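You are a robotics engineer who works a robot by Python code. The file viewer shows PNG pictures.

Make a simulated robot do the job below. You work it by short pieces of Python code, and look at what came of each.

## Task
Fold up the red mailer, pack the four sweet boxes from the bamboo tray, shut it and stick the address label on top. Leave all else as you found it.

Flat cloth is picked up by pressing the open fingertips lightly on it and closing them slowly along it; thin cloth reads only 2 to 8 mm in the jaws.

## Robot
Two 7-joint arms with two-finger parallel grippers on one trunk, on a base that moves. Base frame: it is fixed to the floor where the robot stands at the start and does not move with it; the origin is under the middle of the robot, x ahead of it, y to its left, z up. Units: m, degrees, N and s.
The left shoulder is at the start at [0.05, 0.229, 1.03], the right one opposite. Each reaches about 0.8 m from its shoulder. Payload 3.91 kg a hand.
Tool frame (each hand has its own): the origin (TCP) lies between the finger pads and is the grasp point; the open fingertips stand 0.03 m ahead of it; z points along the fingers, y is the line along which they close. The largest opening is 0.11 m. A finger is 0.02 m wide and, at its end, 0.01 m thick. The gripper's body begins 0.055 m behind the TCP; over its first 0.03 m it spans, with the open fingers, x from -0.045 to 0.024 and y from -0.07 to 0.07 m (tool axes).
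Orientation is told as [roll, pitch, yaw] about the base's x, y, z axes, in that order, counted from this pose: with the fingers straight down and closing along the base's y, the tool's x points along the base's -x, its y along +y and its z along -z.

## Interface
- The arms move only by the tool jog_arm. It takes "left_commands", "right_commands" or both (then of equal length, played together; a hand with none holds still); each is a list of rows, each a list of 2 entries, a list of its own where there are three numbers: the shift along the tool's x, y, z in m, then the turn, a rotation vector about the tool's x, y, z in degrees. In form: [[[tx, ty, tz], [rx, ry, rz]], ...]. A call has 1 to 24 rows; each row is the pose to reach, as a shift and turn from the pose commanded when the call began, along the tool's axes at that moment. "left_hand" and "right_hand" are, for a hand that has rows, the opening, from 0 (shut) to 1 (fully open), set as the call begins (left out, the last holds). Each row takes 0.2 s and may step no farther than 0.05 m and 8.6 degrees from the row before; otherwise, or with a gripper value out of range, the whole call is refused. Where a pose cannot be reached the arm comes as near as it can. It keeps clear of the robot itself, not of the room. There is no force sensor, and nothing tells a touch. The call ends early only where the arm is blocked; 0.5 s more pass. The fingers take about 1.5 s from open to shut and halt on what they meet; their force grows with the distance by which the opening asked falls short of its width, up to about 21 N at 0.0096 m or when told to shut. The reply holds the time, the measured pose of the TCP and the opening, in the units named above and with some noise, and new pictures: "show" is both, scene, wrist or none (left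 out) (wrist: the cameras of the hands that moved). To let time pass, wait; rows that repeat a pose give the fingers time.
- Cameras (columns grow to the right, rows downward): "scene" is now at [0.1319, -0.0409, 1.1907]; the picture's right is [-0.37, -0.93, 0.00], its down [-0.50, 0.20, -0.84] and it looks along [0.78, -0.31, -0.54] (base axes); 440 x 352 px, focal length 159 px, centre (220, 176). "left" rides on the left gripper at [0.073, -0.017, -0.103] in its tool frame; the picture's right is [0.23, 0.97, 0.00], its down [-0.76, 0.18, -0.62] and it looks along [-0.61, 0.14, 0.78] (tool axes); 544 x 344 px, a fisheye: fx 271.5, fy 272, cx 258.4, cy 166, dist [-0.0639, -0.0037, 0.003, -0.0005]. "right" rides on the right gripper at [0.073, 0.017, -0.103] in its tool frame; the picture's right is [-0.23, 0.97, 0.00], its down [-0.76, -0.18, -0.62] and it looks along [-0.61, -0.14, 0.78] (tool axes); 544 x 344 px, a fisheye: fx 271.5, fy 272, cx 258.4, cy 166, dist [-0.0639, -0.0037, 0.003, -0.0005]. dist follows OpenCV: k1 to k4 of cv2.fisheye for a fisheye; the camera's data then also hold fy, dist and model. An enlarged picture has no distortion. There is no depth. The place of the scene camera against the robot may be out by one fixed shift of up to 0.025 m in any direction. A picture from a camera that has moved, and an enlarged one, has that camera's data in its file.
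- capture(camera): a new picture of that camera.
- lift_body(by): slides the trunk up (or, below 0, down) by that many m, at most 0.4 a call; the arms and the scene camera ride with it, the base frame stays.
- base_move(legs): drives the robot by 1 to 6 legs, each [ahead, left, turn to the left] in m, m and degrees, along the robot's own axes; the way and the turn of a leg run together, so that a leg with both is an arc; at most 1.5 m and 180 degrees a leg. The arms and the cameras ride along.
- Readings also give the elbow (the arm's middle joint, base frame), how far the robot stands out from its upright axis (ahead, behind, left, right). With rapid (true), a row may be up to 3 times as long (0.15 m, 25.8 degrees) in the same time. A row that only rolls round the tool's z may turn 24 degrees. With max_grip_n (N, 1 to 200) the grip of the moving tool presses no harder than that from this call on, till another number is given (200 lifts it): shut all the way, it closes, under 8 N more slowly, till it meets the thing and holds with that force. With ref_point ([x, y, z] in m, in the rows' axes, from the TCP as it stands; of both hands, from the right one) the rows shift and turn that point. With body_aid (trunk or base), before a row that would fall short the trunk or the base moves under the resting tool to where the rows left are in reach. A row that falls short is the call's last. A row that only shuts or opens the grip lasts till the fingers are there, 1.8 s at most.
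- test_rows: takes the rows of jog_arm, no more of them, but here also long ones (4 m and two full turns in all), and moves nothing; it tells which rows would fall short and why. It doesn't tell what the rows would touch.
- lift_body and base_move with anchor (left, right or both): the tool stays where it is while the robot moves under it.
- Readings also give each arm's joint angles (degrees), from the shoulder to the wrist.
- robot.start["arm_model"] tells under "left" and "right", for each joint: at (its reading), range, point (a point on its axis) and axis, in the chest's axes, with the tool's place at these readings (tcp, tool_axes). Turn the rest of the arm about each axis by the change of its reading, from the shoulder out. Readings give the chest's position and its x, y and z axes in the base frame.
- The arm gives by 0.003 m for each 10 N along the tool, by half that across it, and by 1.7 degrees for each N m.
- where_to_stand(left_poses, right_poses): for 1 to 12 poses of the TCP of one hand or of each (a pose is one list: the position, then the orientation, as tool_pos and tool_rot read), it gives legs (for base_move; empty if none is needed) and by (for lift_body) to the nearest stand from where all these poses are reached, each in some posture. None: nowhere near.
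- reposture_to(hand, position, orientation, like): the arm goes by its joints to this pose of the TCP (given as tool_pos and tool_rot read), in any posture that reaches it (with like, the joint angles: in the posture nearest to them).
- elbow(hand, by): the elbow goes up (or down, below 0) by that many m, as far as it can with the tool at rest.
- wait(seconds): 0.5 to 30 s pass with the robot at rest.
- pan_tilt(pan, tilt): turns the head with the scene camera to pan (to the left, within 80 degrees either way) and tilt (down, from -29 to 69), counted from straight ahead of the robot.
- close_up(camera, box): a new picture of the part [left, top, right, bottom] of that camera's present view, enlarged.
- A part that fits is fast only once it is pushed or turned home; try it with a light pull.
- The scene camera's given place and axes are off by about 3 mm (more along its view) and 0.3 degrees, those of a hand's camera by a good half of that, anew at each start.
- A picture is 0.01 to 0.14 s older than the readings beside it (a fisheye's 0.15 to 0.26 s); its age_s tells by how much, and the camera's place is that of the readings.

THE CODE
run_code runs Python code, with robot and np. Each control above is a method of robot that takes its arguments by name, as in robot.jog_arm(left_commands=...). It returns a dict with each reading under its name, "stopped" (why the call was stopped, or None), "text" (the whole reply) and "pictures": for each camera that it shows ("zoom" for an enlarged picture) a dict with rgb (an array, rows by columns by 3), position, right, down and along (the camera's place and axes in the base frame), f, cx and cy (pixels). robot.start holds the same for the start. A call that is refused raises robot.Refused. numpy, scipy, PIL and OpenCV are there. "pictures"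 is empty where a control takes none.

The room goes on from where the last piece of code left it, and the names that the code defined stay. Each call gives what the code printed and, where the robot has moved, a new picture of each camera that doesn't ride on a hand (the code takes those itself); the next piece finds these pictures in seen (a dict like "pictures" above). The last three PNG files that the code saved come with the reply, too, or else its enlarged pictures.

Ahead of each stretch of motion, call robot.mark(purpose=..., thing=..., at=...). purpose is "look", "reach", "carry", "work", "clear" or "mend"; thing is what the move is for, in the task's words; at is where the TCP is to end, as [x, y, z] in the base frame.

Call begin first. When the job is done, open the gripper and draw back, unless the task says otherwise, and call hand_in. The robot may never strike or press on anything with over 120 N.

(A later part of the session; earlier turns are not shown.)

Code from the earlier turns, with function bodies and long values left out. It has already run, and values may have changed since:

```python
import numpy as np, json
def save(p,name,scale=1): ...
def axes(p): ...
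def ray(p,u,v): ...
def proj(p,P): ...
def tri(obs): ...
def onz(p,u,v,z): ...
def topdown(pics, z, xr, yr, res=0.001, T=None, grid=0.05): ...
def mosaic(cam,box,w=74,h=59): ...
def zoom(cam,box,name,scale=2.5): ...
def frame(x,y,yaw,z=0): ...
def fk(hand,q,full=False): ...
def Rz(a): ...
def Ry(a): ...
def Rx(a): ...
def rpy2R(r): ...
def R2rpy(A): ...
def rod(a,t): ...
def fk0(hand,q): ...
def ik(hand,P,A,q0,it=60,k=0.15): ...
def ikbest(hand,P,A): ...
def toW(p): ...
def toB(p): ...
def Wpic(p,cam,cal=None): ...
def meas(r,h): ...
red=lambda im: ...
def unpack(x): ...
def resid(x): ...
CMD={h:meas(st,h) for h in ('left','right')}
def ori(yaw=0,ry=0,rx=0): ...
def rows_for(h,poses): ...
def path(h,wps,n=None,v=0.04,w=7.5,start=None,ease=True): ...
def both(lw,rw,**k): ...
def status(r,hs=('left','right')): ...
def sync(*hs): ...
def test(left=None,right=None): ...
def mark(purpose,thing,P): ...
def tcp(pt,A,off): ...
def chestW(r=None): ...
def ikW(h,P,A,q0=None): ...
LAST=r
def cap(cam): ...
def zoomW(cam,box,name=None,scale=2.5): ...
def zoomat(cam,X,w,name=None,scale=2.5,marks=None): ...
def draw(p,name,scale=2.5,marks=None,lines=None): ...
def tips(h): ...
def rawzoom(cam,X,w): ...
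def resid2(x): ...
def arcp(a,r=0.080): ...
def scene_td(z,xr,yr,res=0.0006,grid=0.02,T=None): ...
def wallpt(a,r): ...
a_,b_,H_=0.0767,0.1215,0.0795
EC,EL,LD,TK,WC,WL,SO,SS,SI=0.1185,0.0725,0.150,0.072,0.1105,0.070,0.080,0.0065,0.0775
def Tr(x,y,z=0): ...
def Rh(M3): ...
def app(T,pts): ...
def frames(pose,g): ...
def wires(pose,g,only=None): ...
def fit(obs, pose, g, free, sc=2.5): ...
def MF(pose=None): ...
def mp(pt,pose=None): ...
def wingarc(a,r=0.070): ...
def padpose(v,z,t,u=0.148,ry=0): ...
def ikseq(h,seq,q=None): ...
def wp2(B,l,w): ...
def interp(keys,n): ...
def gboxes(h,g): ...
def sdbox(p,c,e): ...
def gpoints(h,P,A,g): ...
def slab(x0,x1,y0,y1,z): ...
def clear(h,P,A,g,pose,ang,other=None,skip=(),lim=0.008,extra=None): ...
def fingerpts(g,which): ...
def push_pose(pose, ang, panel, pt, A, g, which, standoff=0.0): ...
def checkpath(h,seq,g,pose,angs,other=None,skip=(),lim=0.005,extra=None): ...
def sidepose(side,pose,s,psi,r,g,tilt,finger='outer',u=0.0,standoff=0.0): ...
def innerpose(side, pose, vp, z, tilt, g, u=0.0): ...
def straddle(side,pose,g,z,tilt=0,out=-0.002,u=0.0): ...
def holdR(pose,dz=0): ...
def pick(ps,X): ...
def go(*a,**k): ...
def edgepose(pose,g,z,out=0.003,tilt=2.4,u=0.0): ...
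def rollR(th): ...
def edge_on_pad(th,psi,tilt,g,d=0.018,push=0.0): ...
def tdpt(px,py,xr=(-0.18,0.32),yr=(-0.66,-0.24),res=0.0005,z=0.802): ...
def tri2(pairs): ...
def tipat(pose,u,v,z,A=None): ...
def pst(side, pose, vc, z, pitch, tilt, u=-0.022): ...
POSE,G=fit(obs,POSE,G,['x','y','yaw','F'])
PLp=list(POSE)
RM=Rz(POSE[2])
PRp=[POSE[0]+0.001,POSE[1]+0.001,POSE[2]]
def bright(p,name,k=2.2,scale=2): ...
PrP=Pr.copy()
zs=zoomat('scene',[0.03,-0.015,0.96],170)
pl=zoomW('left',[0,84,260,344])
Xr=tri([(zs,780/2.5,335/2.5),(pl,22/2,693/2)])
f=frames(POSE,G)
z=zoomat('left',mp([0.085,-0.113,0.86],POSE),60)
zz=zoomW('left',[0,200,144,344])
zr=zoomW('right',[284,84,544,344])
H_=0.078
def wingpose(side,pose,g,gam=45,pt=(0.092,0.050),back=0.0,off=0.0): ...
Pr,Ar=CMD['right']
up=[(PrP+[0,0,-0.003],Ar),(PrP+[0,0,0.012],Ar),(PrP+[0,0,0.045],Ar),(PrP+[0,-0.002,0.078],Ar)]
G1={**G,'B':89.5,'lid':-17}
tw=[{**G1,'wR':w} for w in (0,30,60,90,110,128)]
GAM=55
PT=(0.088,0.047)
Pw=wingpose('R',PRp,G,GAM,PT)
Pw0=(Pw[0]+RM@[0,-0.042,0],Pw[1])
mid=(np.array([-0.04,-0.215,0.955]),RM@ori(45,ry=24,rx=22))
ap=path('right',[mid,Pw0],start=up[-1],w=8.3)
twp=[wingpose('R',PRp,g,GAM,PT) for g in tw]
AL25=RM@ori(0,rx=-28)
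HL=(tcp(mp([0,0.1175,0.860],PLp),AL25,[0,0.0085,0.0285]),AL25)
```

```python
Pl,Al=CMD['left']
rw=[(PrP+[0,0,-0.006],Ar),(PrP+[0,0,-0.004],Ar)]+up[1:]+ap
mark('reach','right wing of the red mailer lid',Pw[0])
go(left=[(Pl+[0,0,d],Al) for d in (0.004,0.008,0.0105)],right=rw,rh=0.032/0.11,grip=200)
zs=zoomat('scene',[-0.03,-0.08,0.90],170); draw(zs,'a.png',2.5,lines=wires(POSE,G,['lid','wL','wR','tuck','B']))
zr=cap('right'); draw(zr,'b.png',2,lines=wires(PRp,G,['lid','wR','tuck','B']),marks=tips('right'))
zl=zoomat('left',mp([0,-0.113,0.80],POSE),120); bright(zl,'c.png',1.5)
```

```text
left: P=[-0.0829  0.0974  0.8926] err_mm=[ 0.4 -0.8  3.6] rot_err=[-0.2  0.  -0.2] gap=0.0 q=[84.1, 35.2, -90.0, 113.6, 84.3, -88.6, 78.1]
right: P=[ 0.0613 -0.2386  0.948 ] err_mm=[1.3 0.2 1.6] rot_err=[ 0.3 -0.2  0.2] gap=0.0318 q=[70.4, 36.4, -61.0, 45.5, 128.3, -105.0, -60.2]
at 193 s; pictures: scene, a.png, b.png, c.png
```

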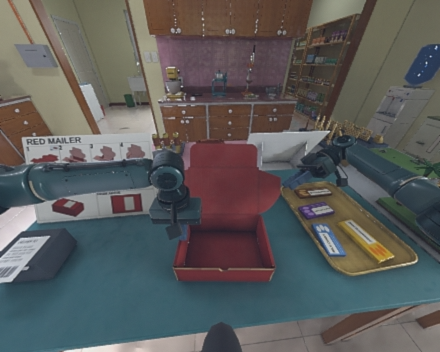

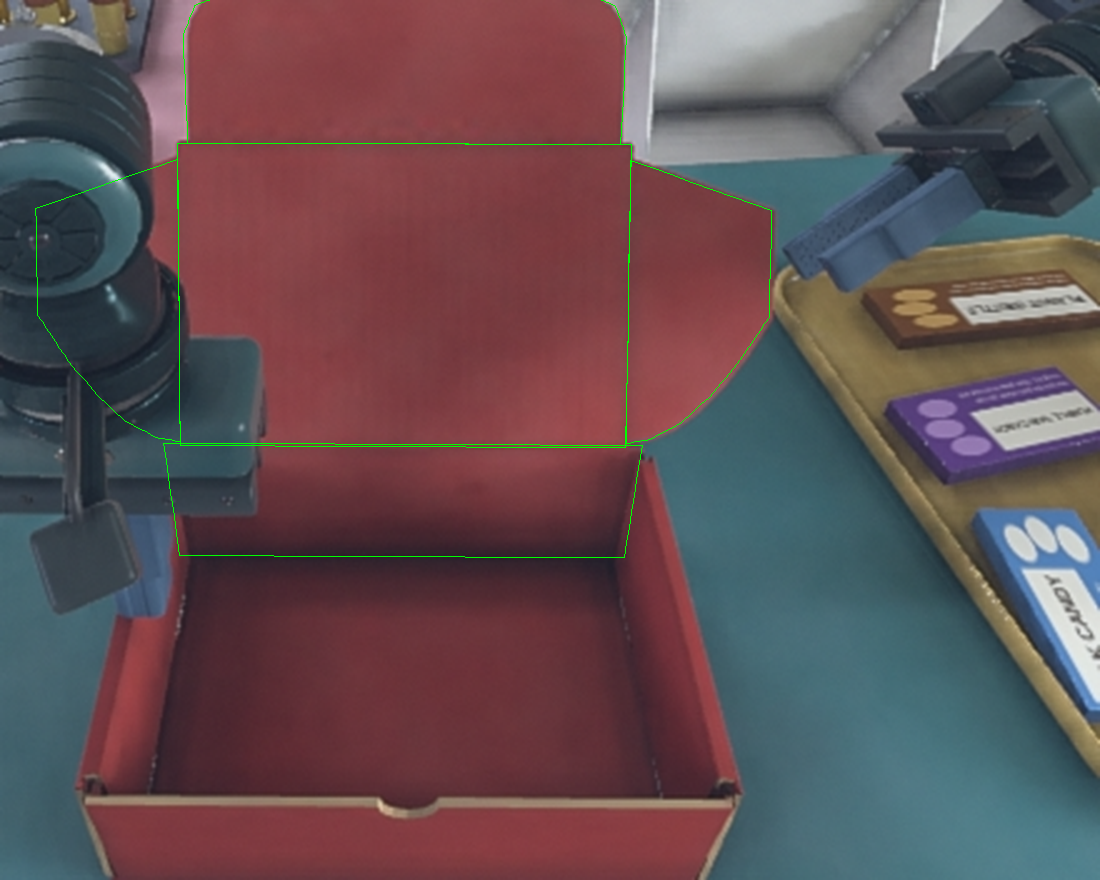

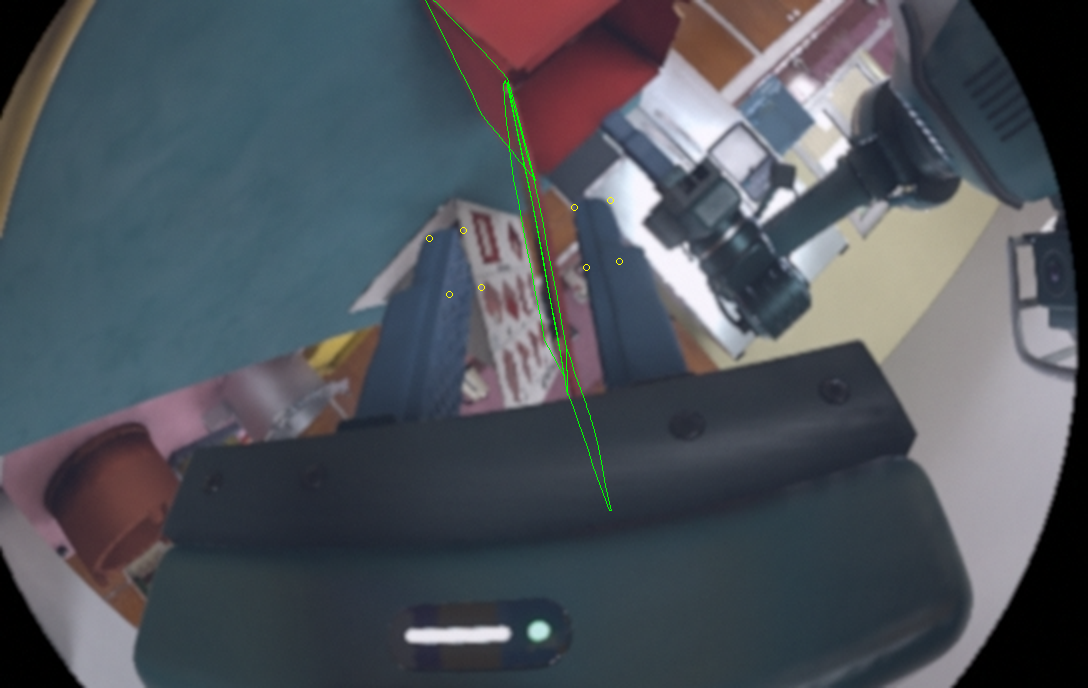

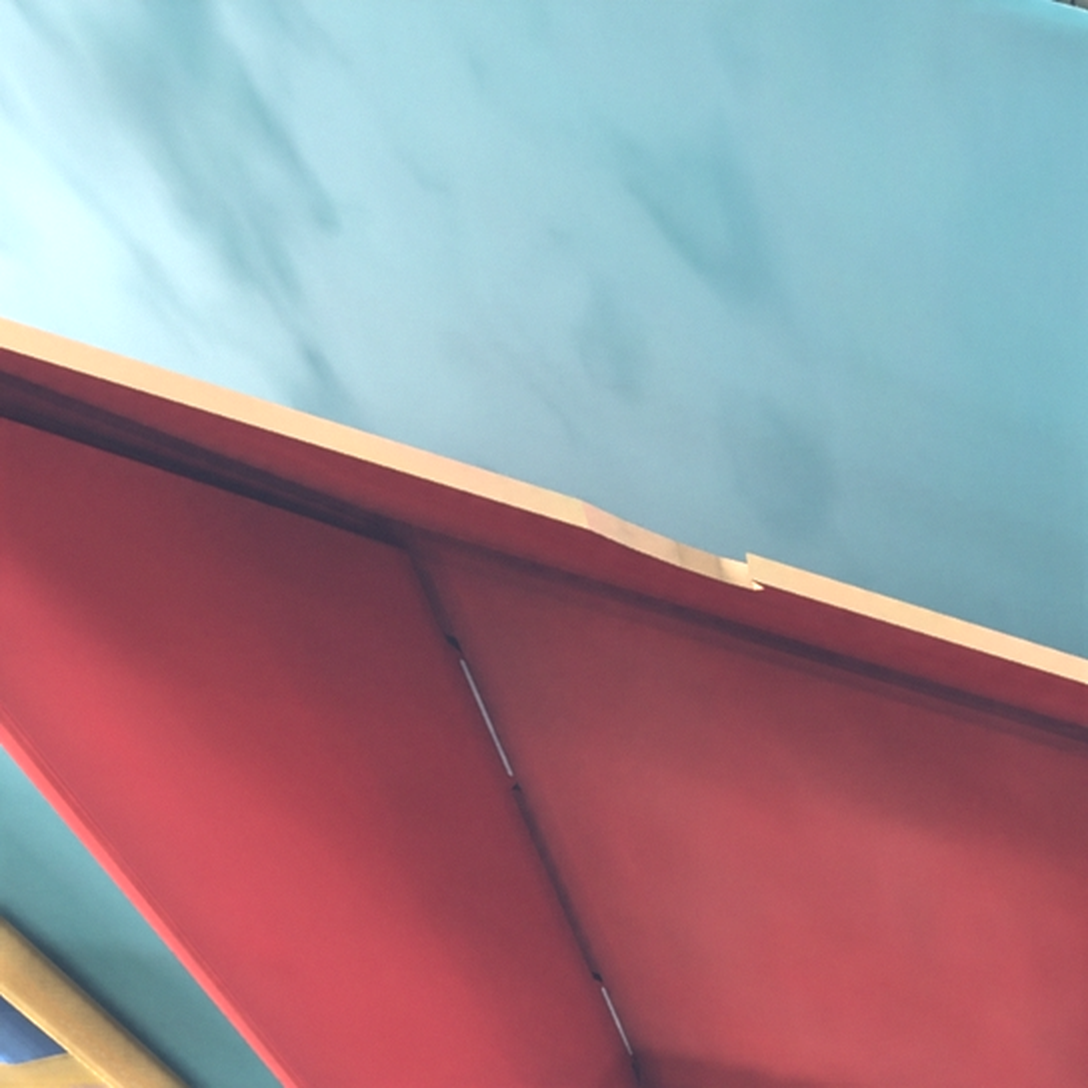

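```python
f=frames(PRp,G)
z=zoomat('right',app(f['wR'],[(0.07,-0.06)])[0],150); q=dict(z); q['rgb']=np.clip(z['rgb']*1.6,0,255).astype(np.uint8)
draw(q,'a.png',2,lines=wires(PRp,G,['wR']),marks=app(f['wR'],[(0.065,-0.07),(0.118,-0.07),(0.002,0)]))
print(np.round(proj(z,app(f['wR'],[(0.065,-0.07),(0.118,-0.07),(0.002,0)]))*2))
zt=zoomat('scene',[0.06,-0.43,0.80],120); draw(zt,'b.png',2.5)
```

```text
[[ 521.  507.]
 [ 621. 1044.]
 [ 500.  149.]]
at 193 s; pictures: a.png, b.png
```

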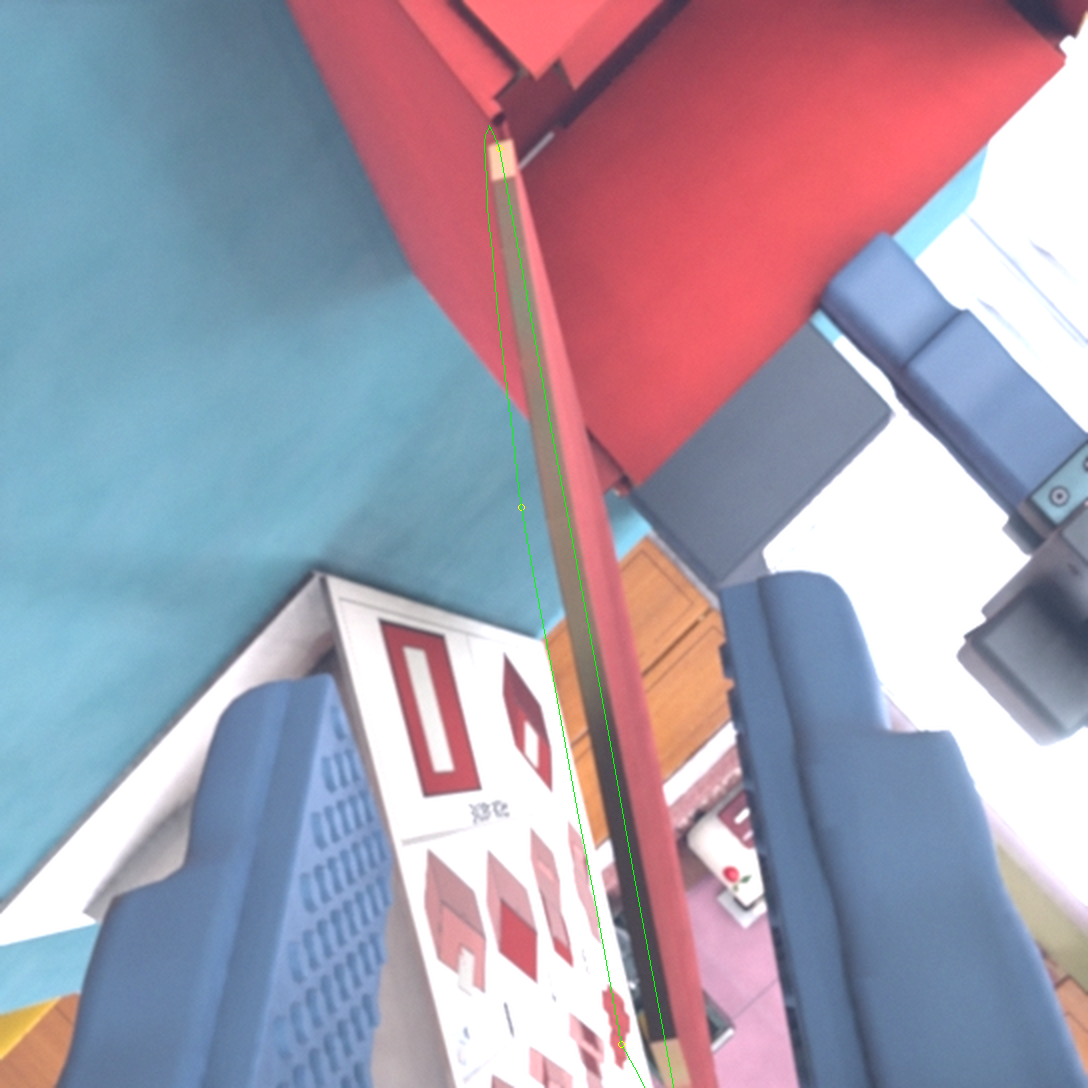

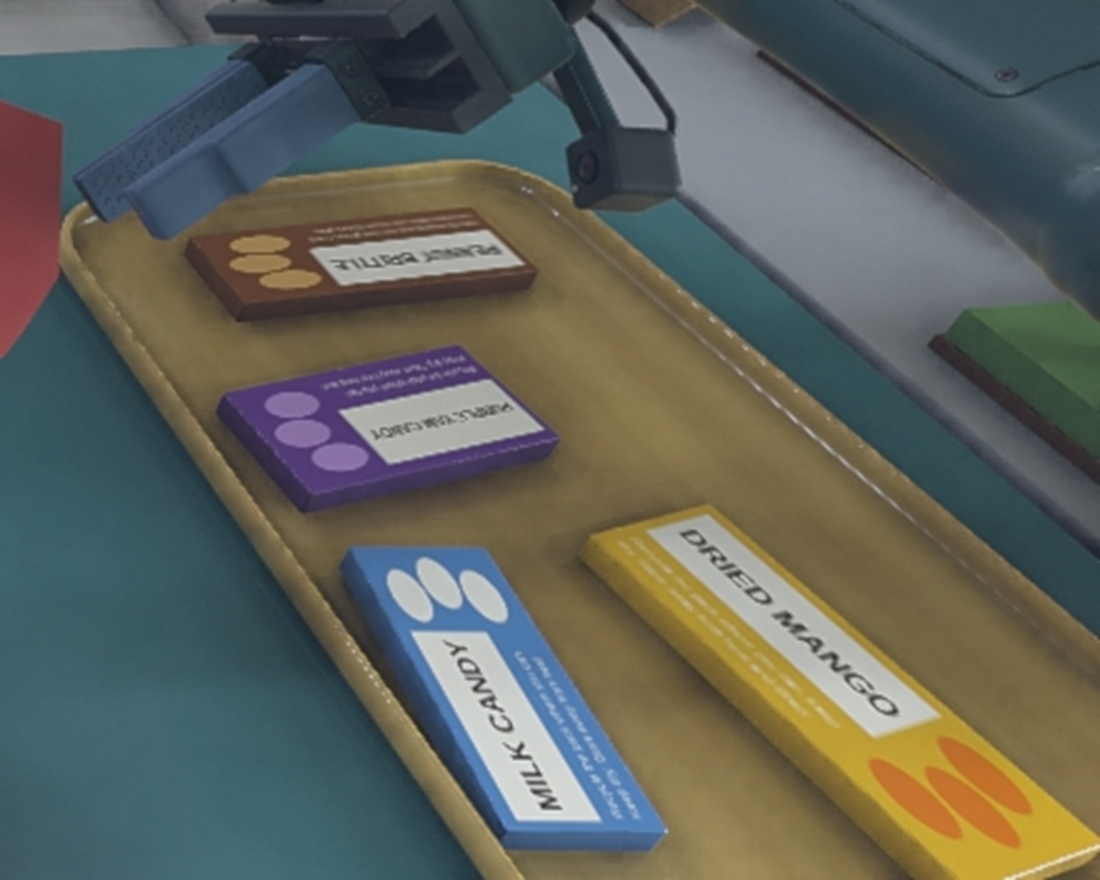

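```python
ZT=zt
G.update(wR=0,lid=-25.2)
Pw=wingpose('R',PRp,G,GAM,PT)
go(right=path('right',[Pw],n=4),quiet=True)
go(right=[Pw],rh=0)
G1={**G,'B':89.5,'lid':-17}
seq=[wingpose('R',PRp,{**G,'B':b,'lid':l},GAM,PT) for b,l in ((85,-24),(87.5,-21.5),(89.3,-18.5),(90,-17.5))]
mark('work','back wall of the red mailer',seq[-1][0])
go(right=seq)
G.update(B=90,lid=-17.5)
zs=zoomat('scene',[-0.05,-0.015,0.88],170); draw(zs,'a.png',2.5,lines=wires(POSE,G,['lid','wL','wR','tuck','B']))
z=zoomat('scene',mp([-0.075,0.118,0.86],POSE),24); bright(z,'b.png',1.3,2.5)
zl=zoomat('left',mp([0,-0.113,0.80],POSE),120); bright(zl,'c.png',1.5)
```

```text
right: P=[ 0.057  -0.1958  0.9487] err_mm=[0.  1.  0.2] rot_err=[-0.  -0.1  0.2] gap=0.0025 q=[68.3, 36.8, -59.9, 55.7, 127.4, -97.3, -53.1]
right: P=[ 0.0259 -0.1965  0.9606] err_mm=[1.4 0.1 0.8] rot_err=[ 0.1 -0.2  0. ] gap=0.0024 q=[63.0, 48.1, -56.9, 77.8, 125.3, -84.5, -56.2]
at 196 s; pictures: scene, a.png, b.png, c.png
```

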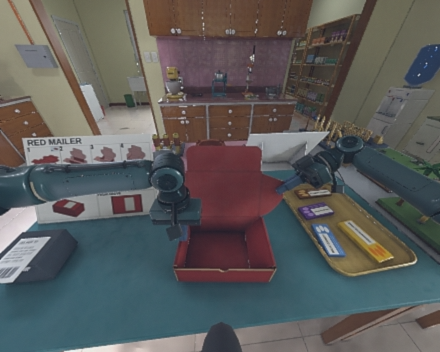

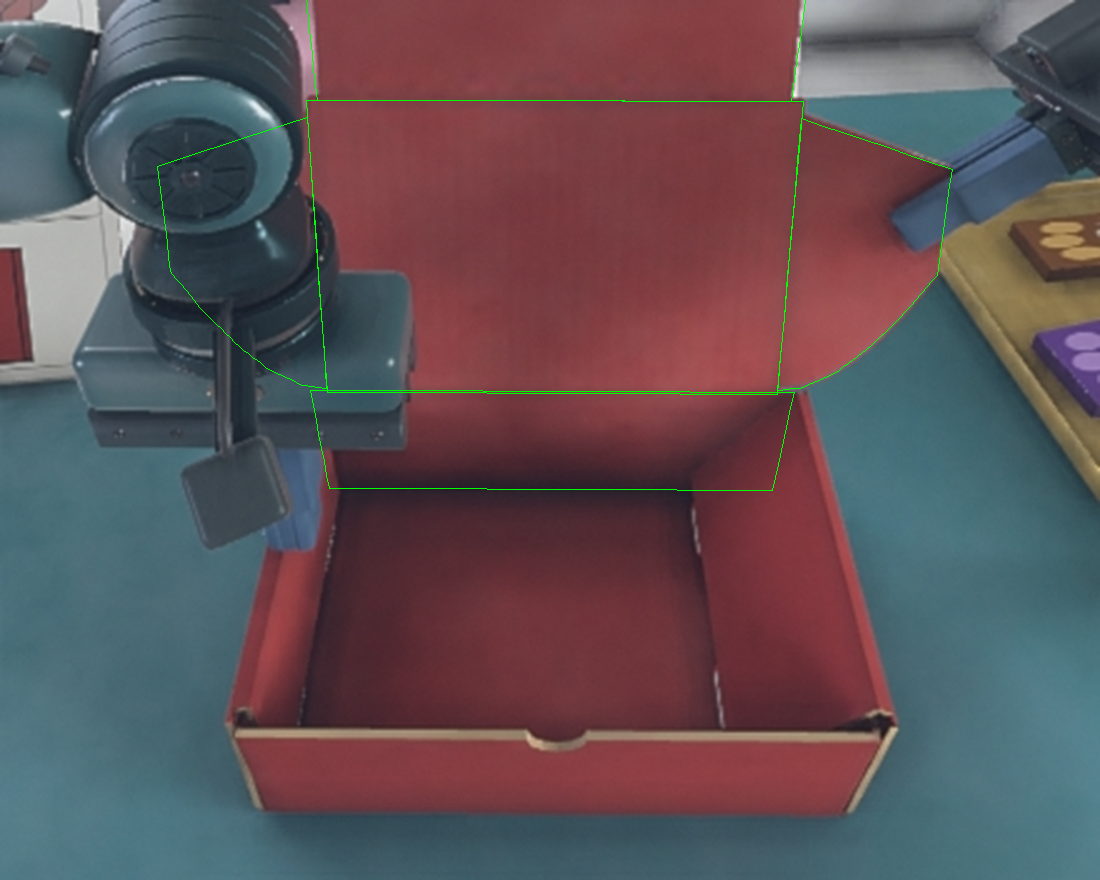

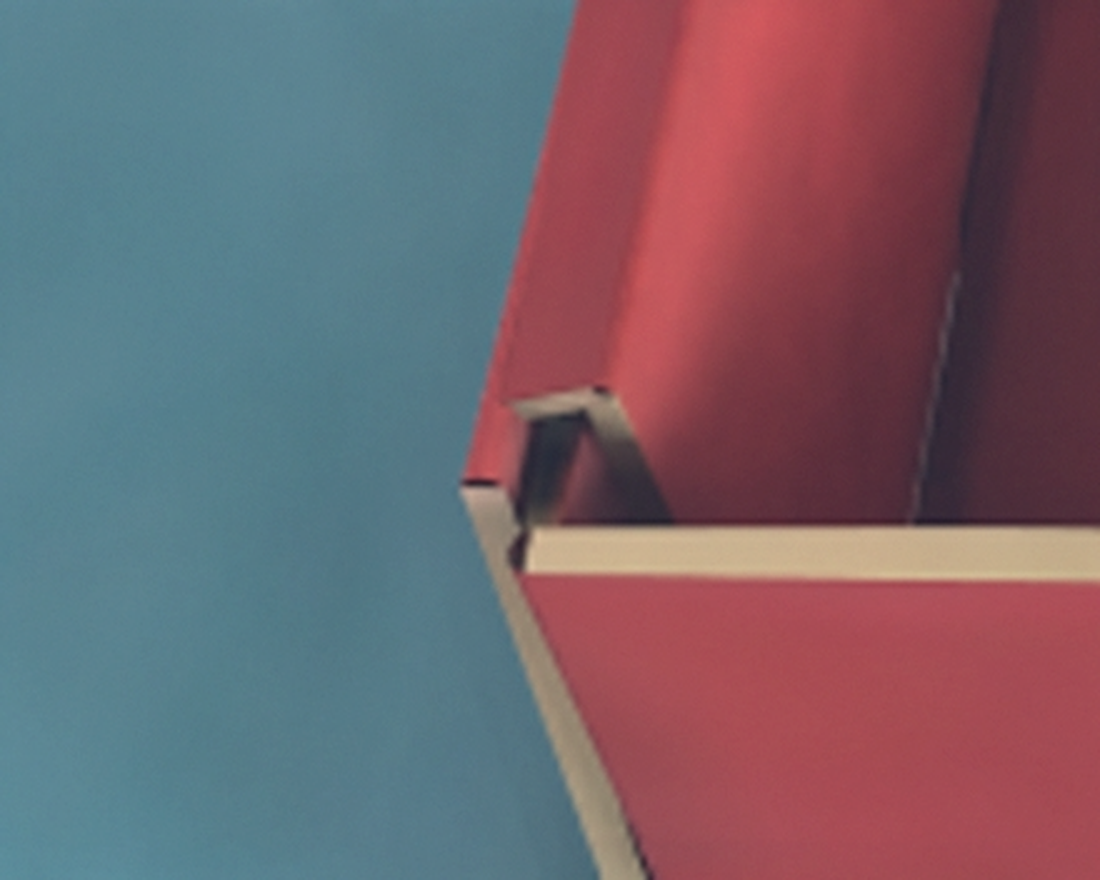

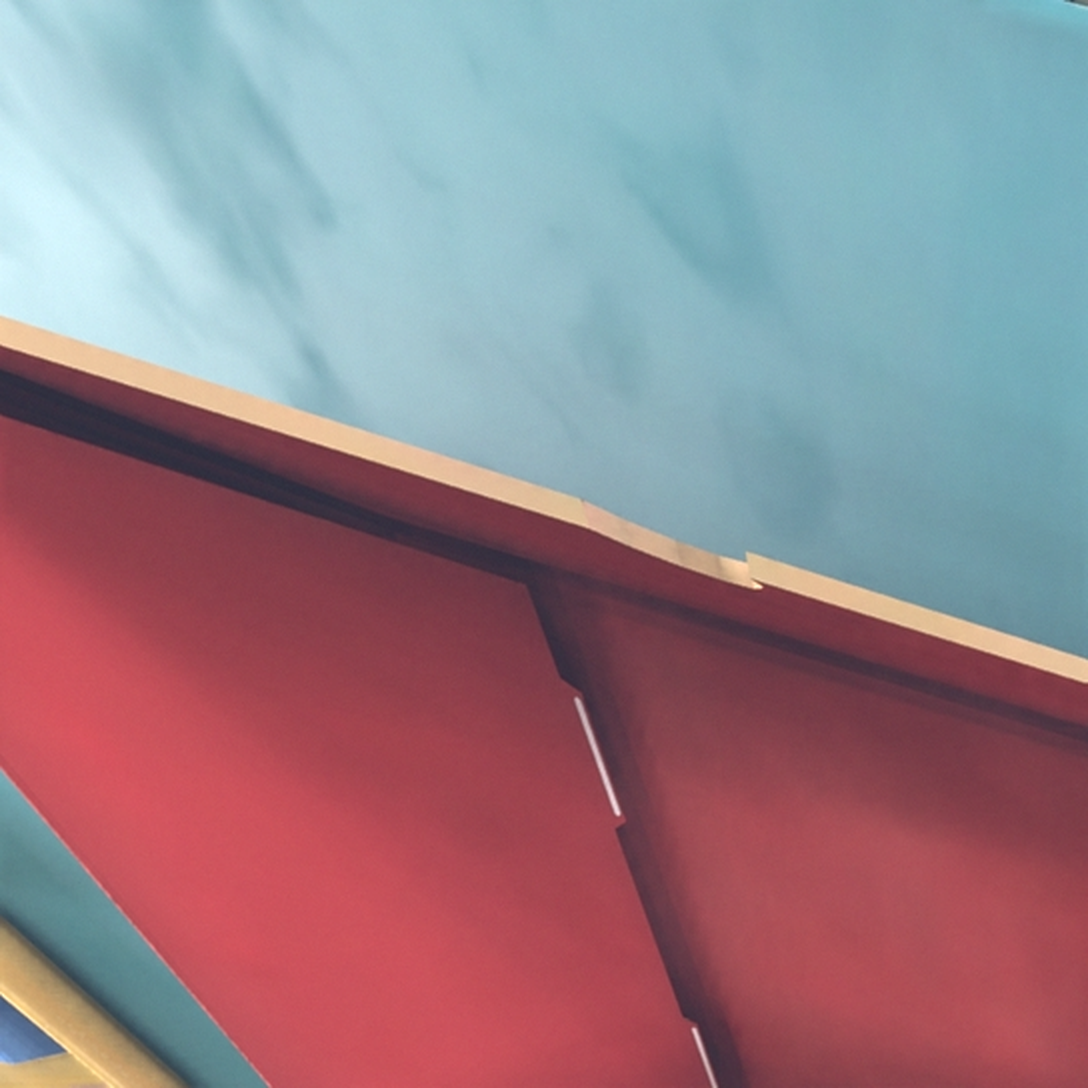

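```python
z=zoomat('scene',mp([-0.075,-0.112,0.86],POSE),30); bright(z,'a.png',1.3,2.5)
z=zoomat('left',mp([0.075,-0.113,0.85],POSE),60); bright(z,'b.png',1.3)
z=zoomat('right',mp([0.05,-0.118,0.86],POSE),140); bright(z,'c.png',1.6)
```

```text
at 196 s; pictures: a.png, b.png, c.png
```

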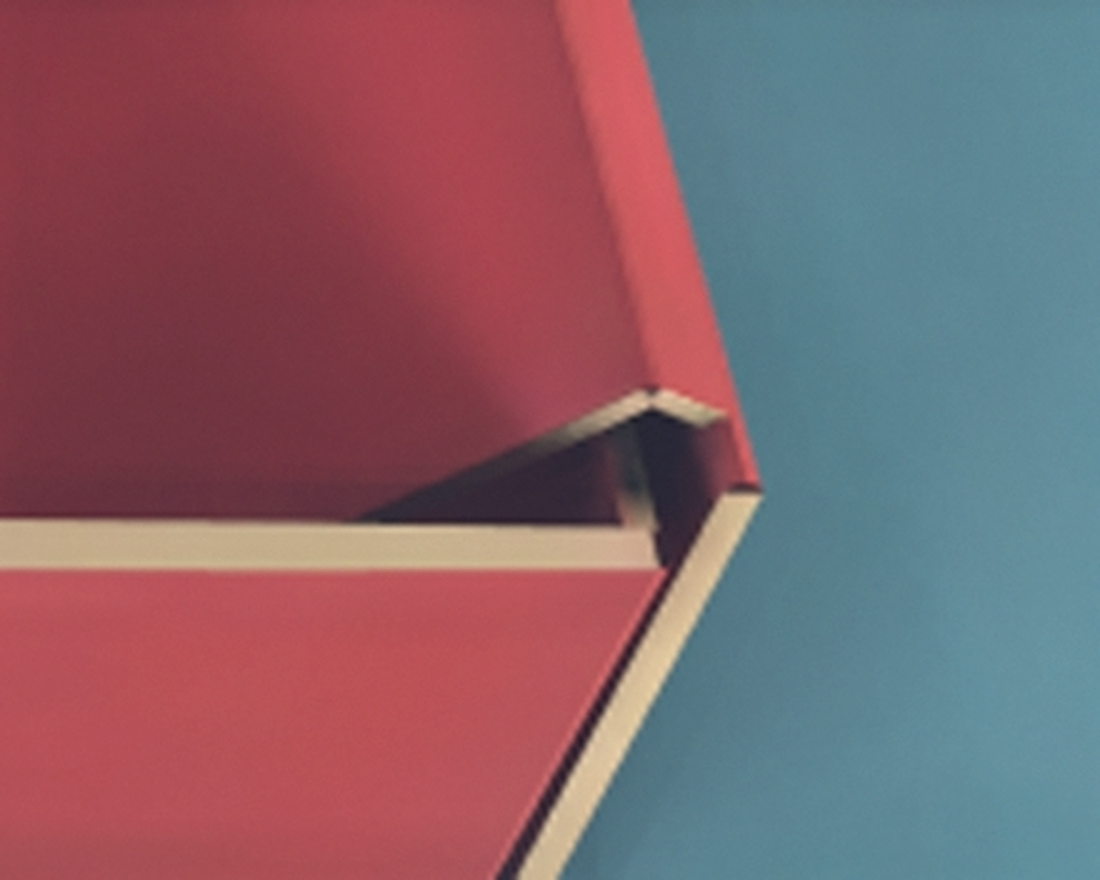

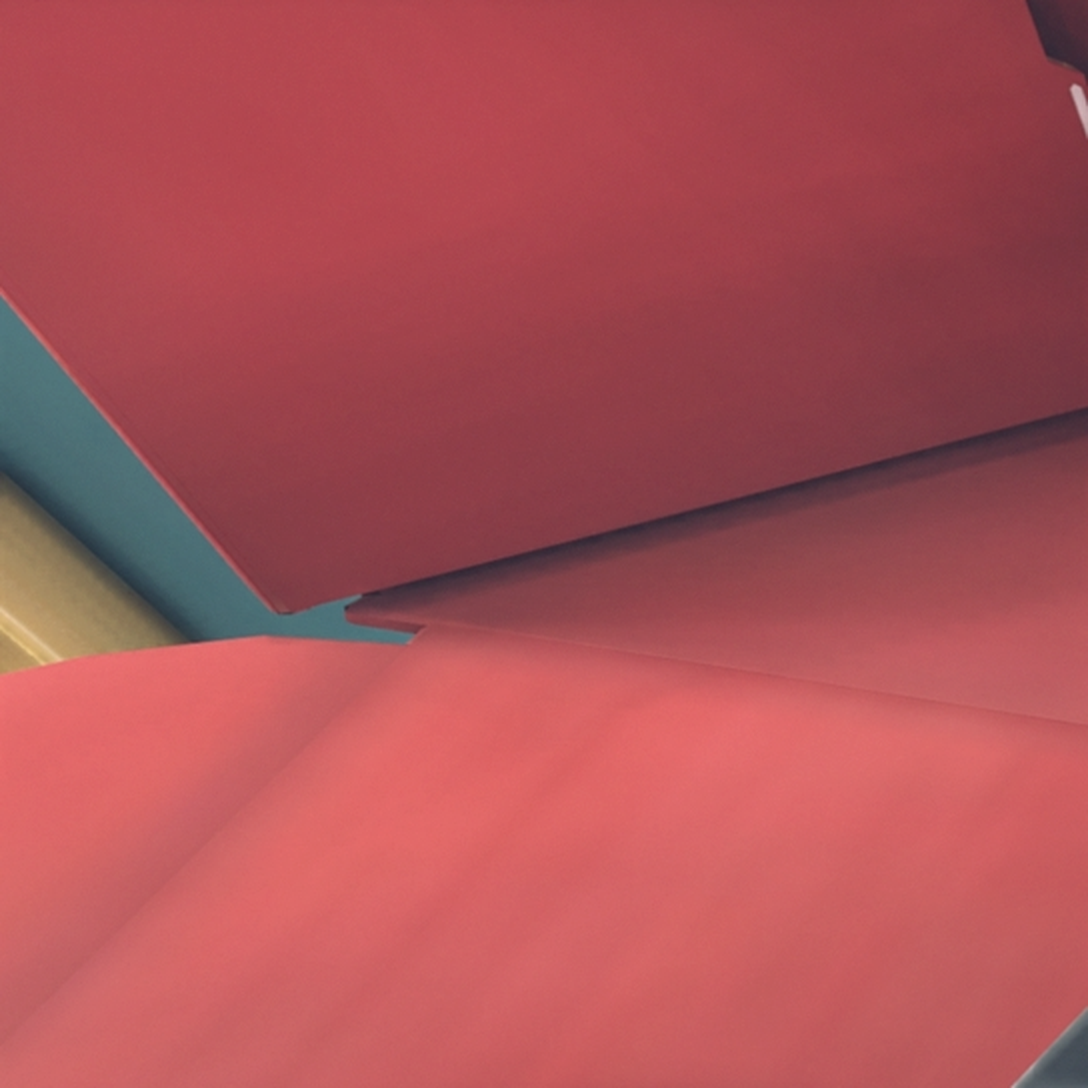

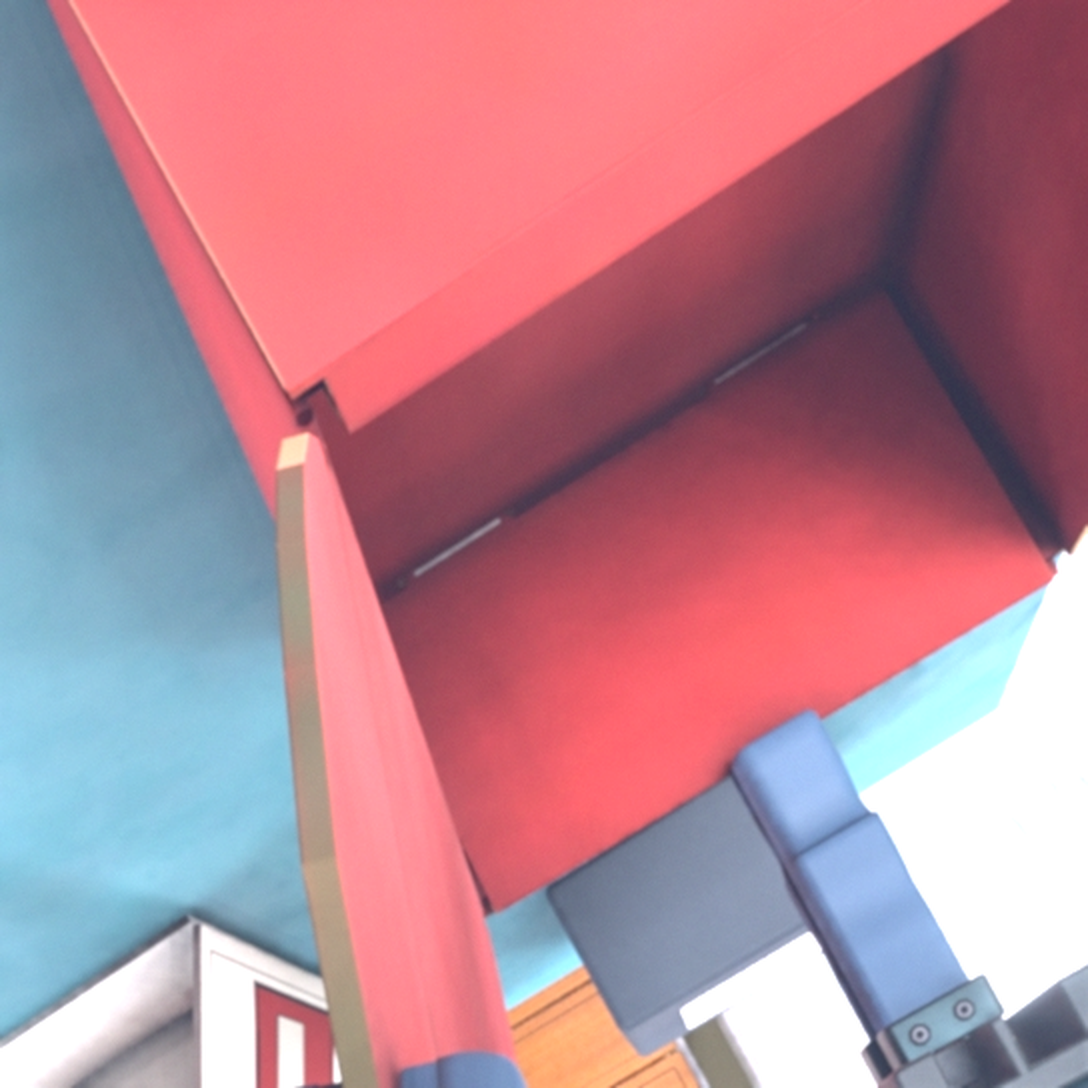

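```python
Pl,Al=CMD['left']
mark('work','red mailer left side wall tabs',Pl+[0,0,-0.008])
go(left=[(Pl+[0,0,-d],Al) for d in (0.004,0.008)])
z=zoomat('scene',mp([-0.075,0.118,0.86],POSE),24); bright(z,'a.png',1.3,2.5)
z=zoomat('right',mp([0.05,-0.118,0.86],POSE),140); bright(z,'c.png',1.6)
```

```text
left: P=[-0.0821  0.098   0.892 ] err_mm=[ 1.2 -0.2 11. ] rot_err=[-0.2  0.  -0.2] gap=0.0 q=[83.5, 35.1, -90.3, 113.3, 83.7, -88.2, 77.8]
at 197 s; pictures: scene, a.png, c.png
```

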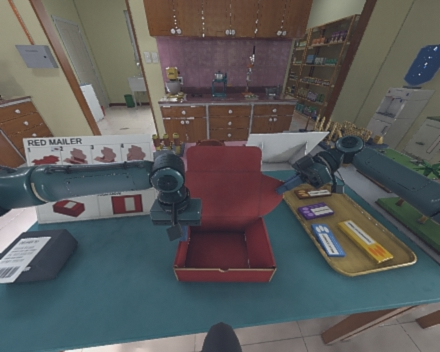

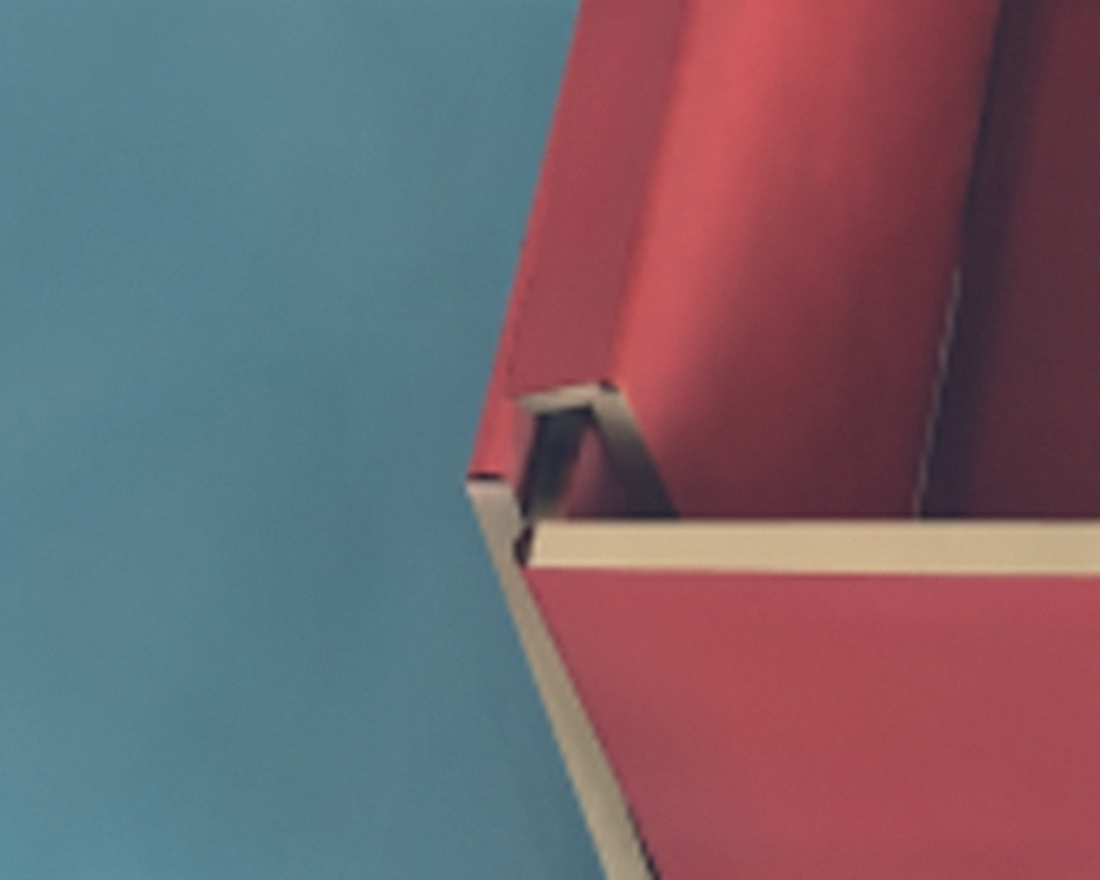

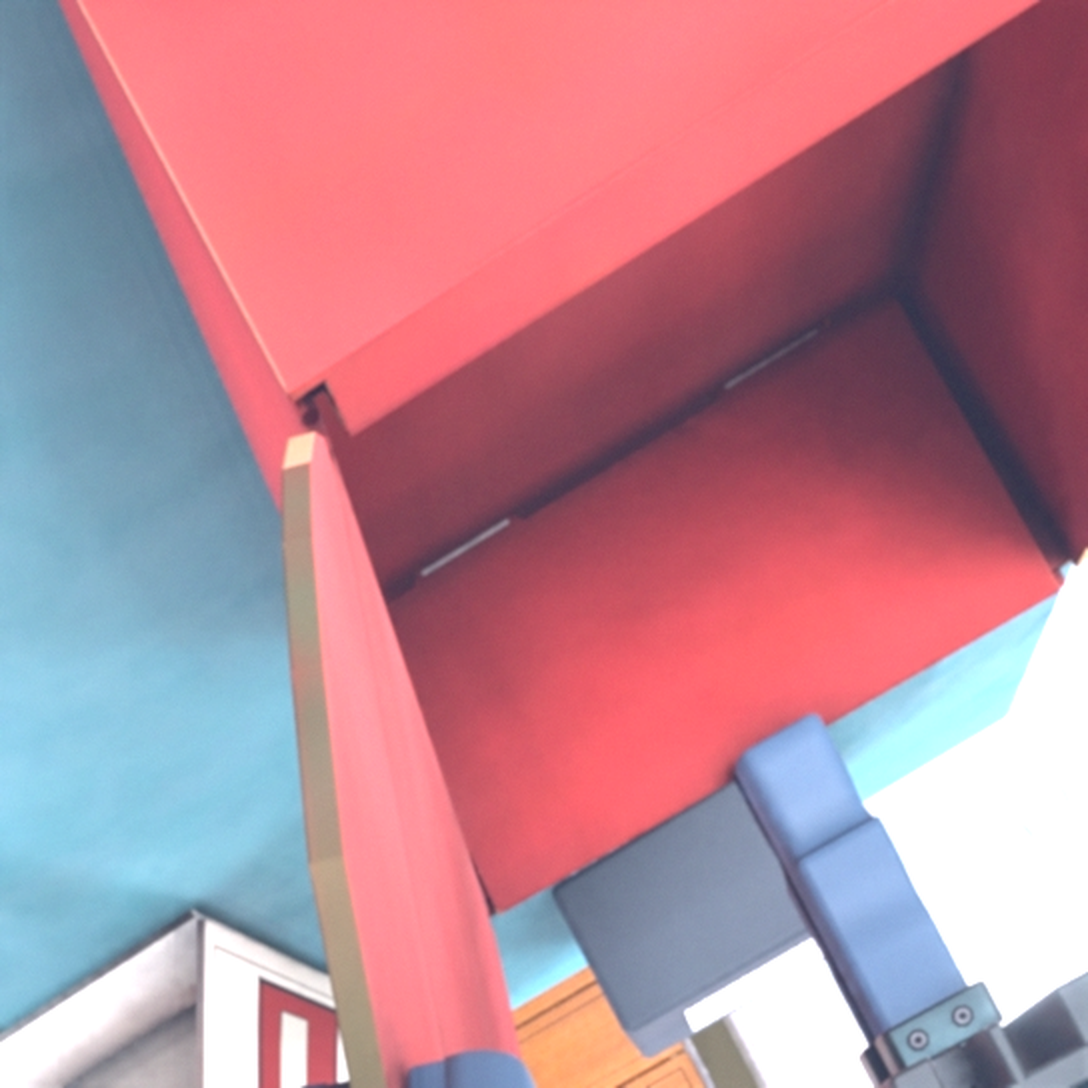

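```python
G.update(B=88.5,lid=-17)
Pl,Al=CMD['left']
def holdL(lean,z=0.8585,v=0.1185,pose=None,u=0.0):
    pose=pose or PLp; A=Rz(pose[2])@ori(0,rx=-lean); return (tcp(mp([u,v,z],pose),A,[0,0.0055,0.0297]),A)
print(holdL(0)[0],Pl)
ws=[3,10,18,26,34,42,50,58,66,74,82,90,98,106,114,121,127,131]
rw=[wingpose('R',PRp,{**G,'wR':w},GAM,PT) for w in ws]
lw=[holdL(l,z) for l,z in zip([0,0,0,2,5,8,11,14,17,20,22,23]+[23]*6,[0.855,0.858]+[0.859]*16)]
checkpath('right',rw[-5:],0.003,PRp,[{**G,'wR':w} for w in ws[-5:]],(*lw[-1],0),skip=('wR',),lim=0.025)
test(left=lw,right=rw)
```

```text
[-0.083   0.0982  0.8882] [-0.0833  0.0982  0.881 ]
right 4 ['f+tip/lid:24']
TEST 18 every row is in reach
at 197 s; pictures: scene
```

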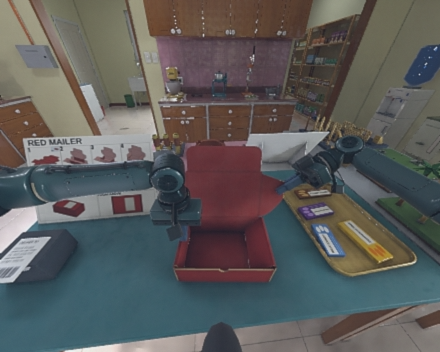

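```python
lw=[holdL(l,z) for l,z in zip([0,0,0,2,5,8,11,14,17,20,22,23]+[23]*6,[0.855,0.857]+[0.858]*16)]
mark('work','right wing of the red mailer lid',rw[-1][0])
go(left=lw,right=rw)
zs=zoomat('scene',[-0.05,-0.015,0.90],170); draw(zs,'a.png',2.5,lines=wires(POSE,{**G,'wR':131},['lid','wL','wR','tuck','B','F']))
go(right=[wingpose('R',PRp,{**G,'wR':w},GAM,PT) for w in (126,118,110,102,94,88)])
G['wR']=88
zs=zoomat('scene',[-0.05,-0.015,0.90],170); draw(zs,'b.png',2.5,lines=wires(POSE,G,['lid','wL','wR','tuck','B','F']))
zr=cap('right'); draw(zr,'c.png',2,lines=wires(PRp,G,['lid','wR','tuck','B']))
```

```text
left: P=[-0.0827  0.11    0.8929] err_mm=[ 0.2 -0.2  5.4] rot_err=[-0.6 -0.2 -0.3] gap=0.0 q=[75.1, 50.6, -82.5, 117.6, 89.9, -69.3, 63.9]
right: P=[-0.0229 -0.076   0.9789] err_mm=[-0.6  1.8  2.5] rot_err=[-0.1 -0.8  0.3] gap=0.0024 q=[98.0, 10.7, -98.3, 101.8, 69.2, -115.4, 120.9]
right: P=[-0.0384 -0.1262  0.9851] err_mm=[0.8 0.9 3.2] rot_err=[ 0.3 -0.6 -0. ] gap=0.0024 q=[104.6, 42.4, -102.0, 130.8, 59.2, -79.5, 91.8]
at 202 s; pictures: scene, a.png, b.png, c.png
```

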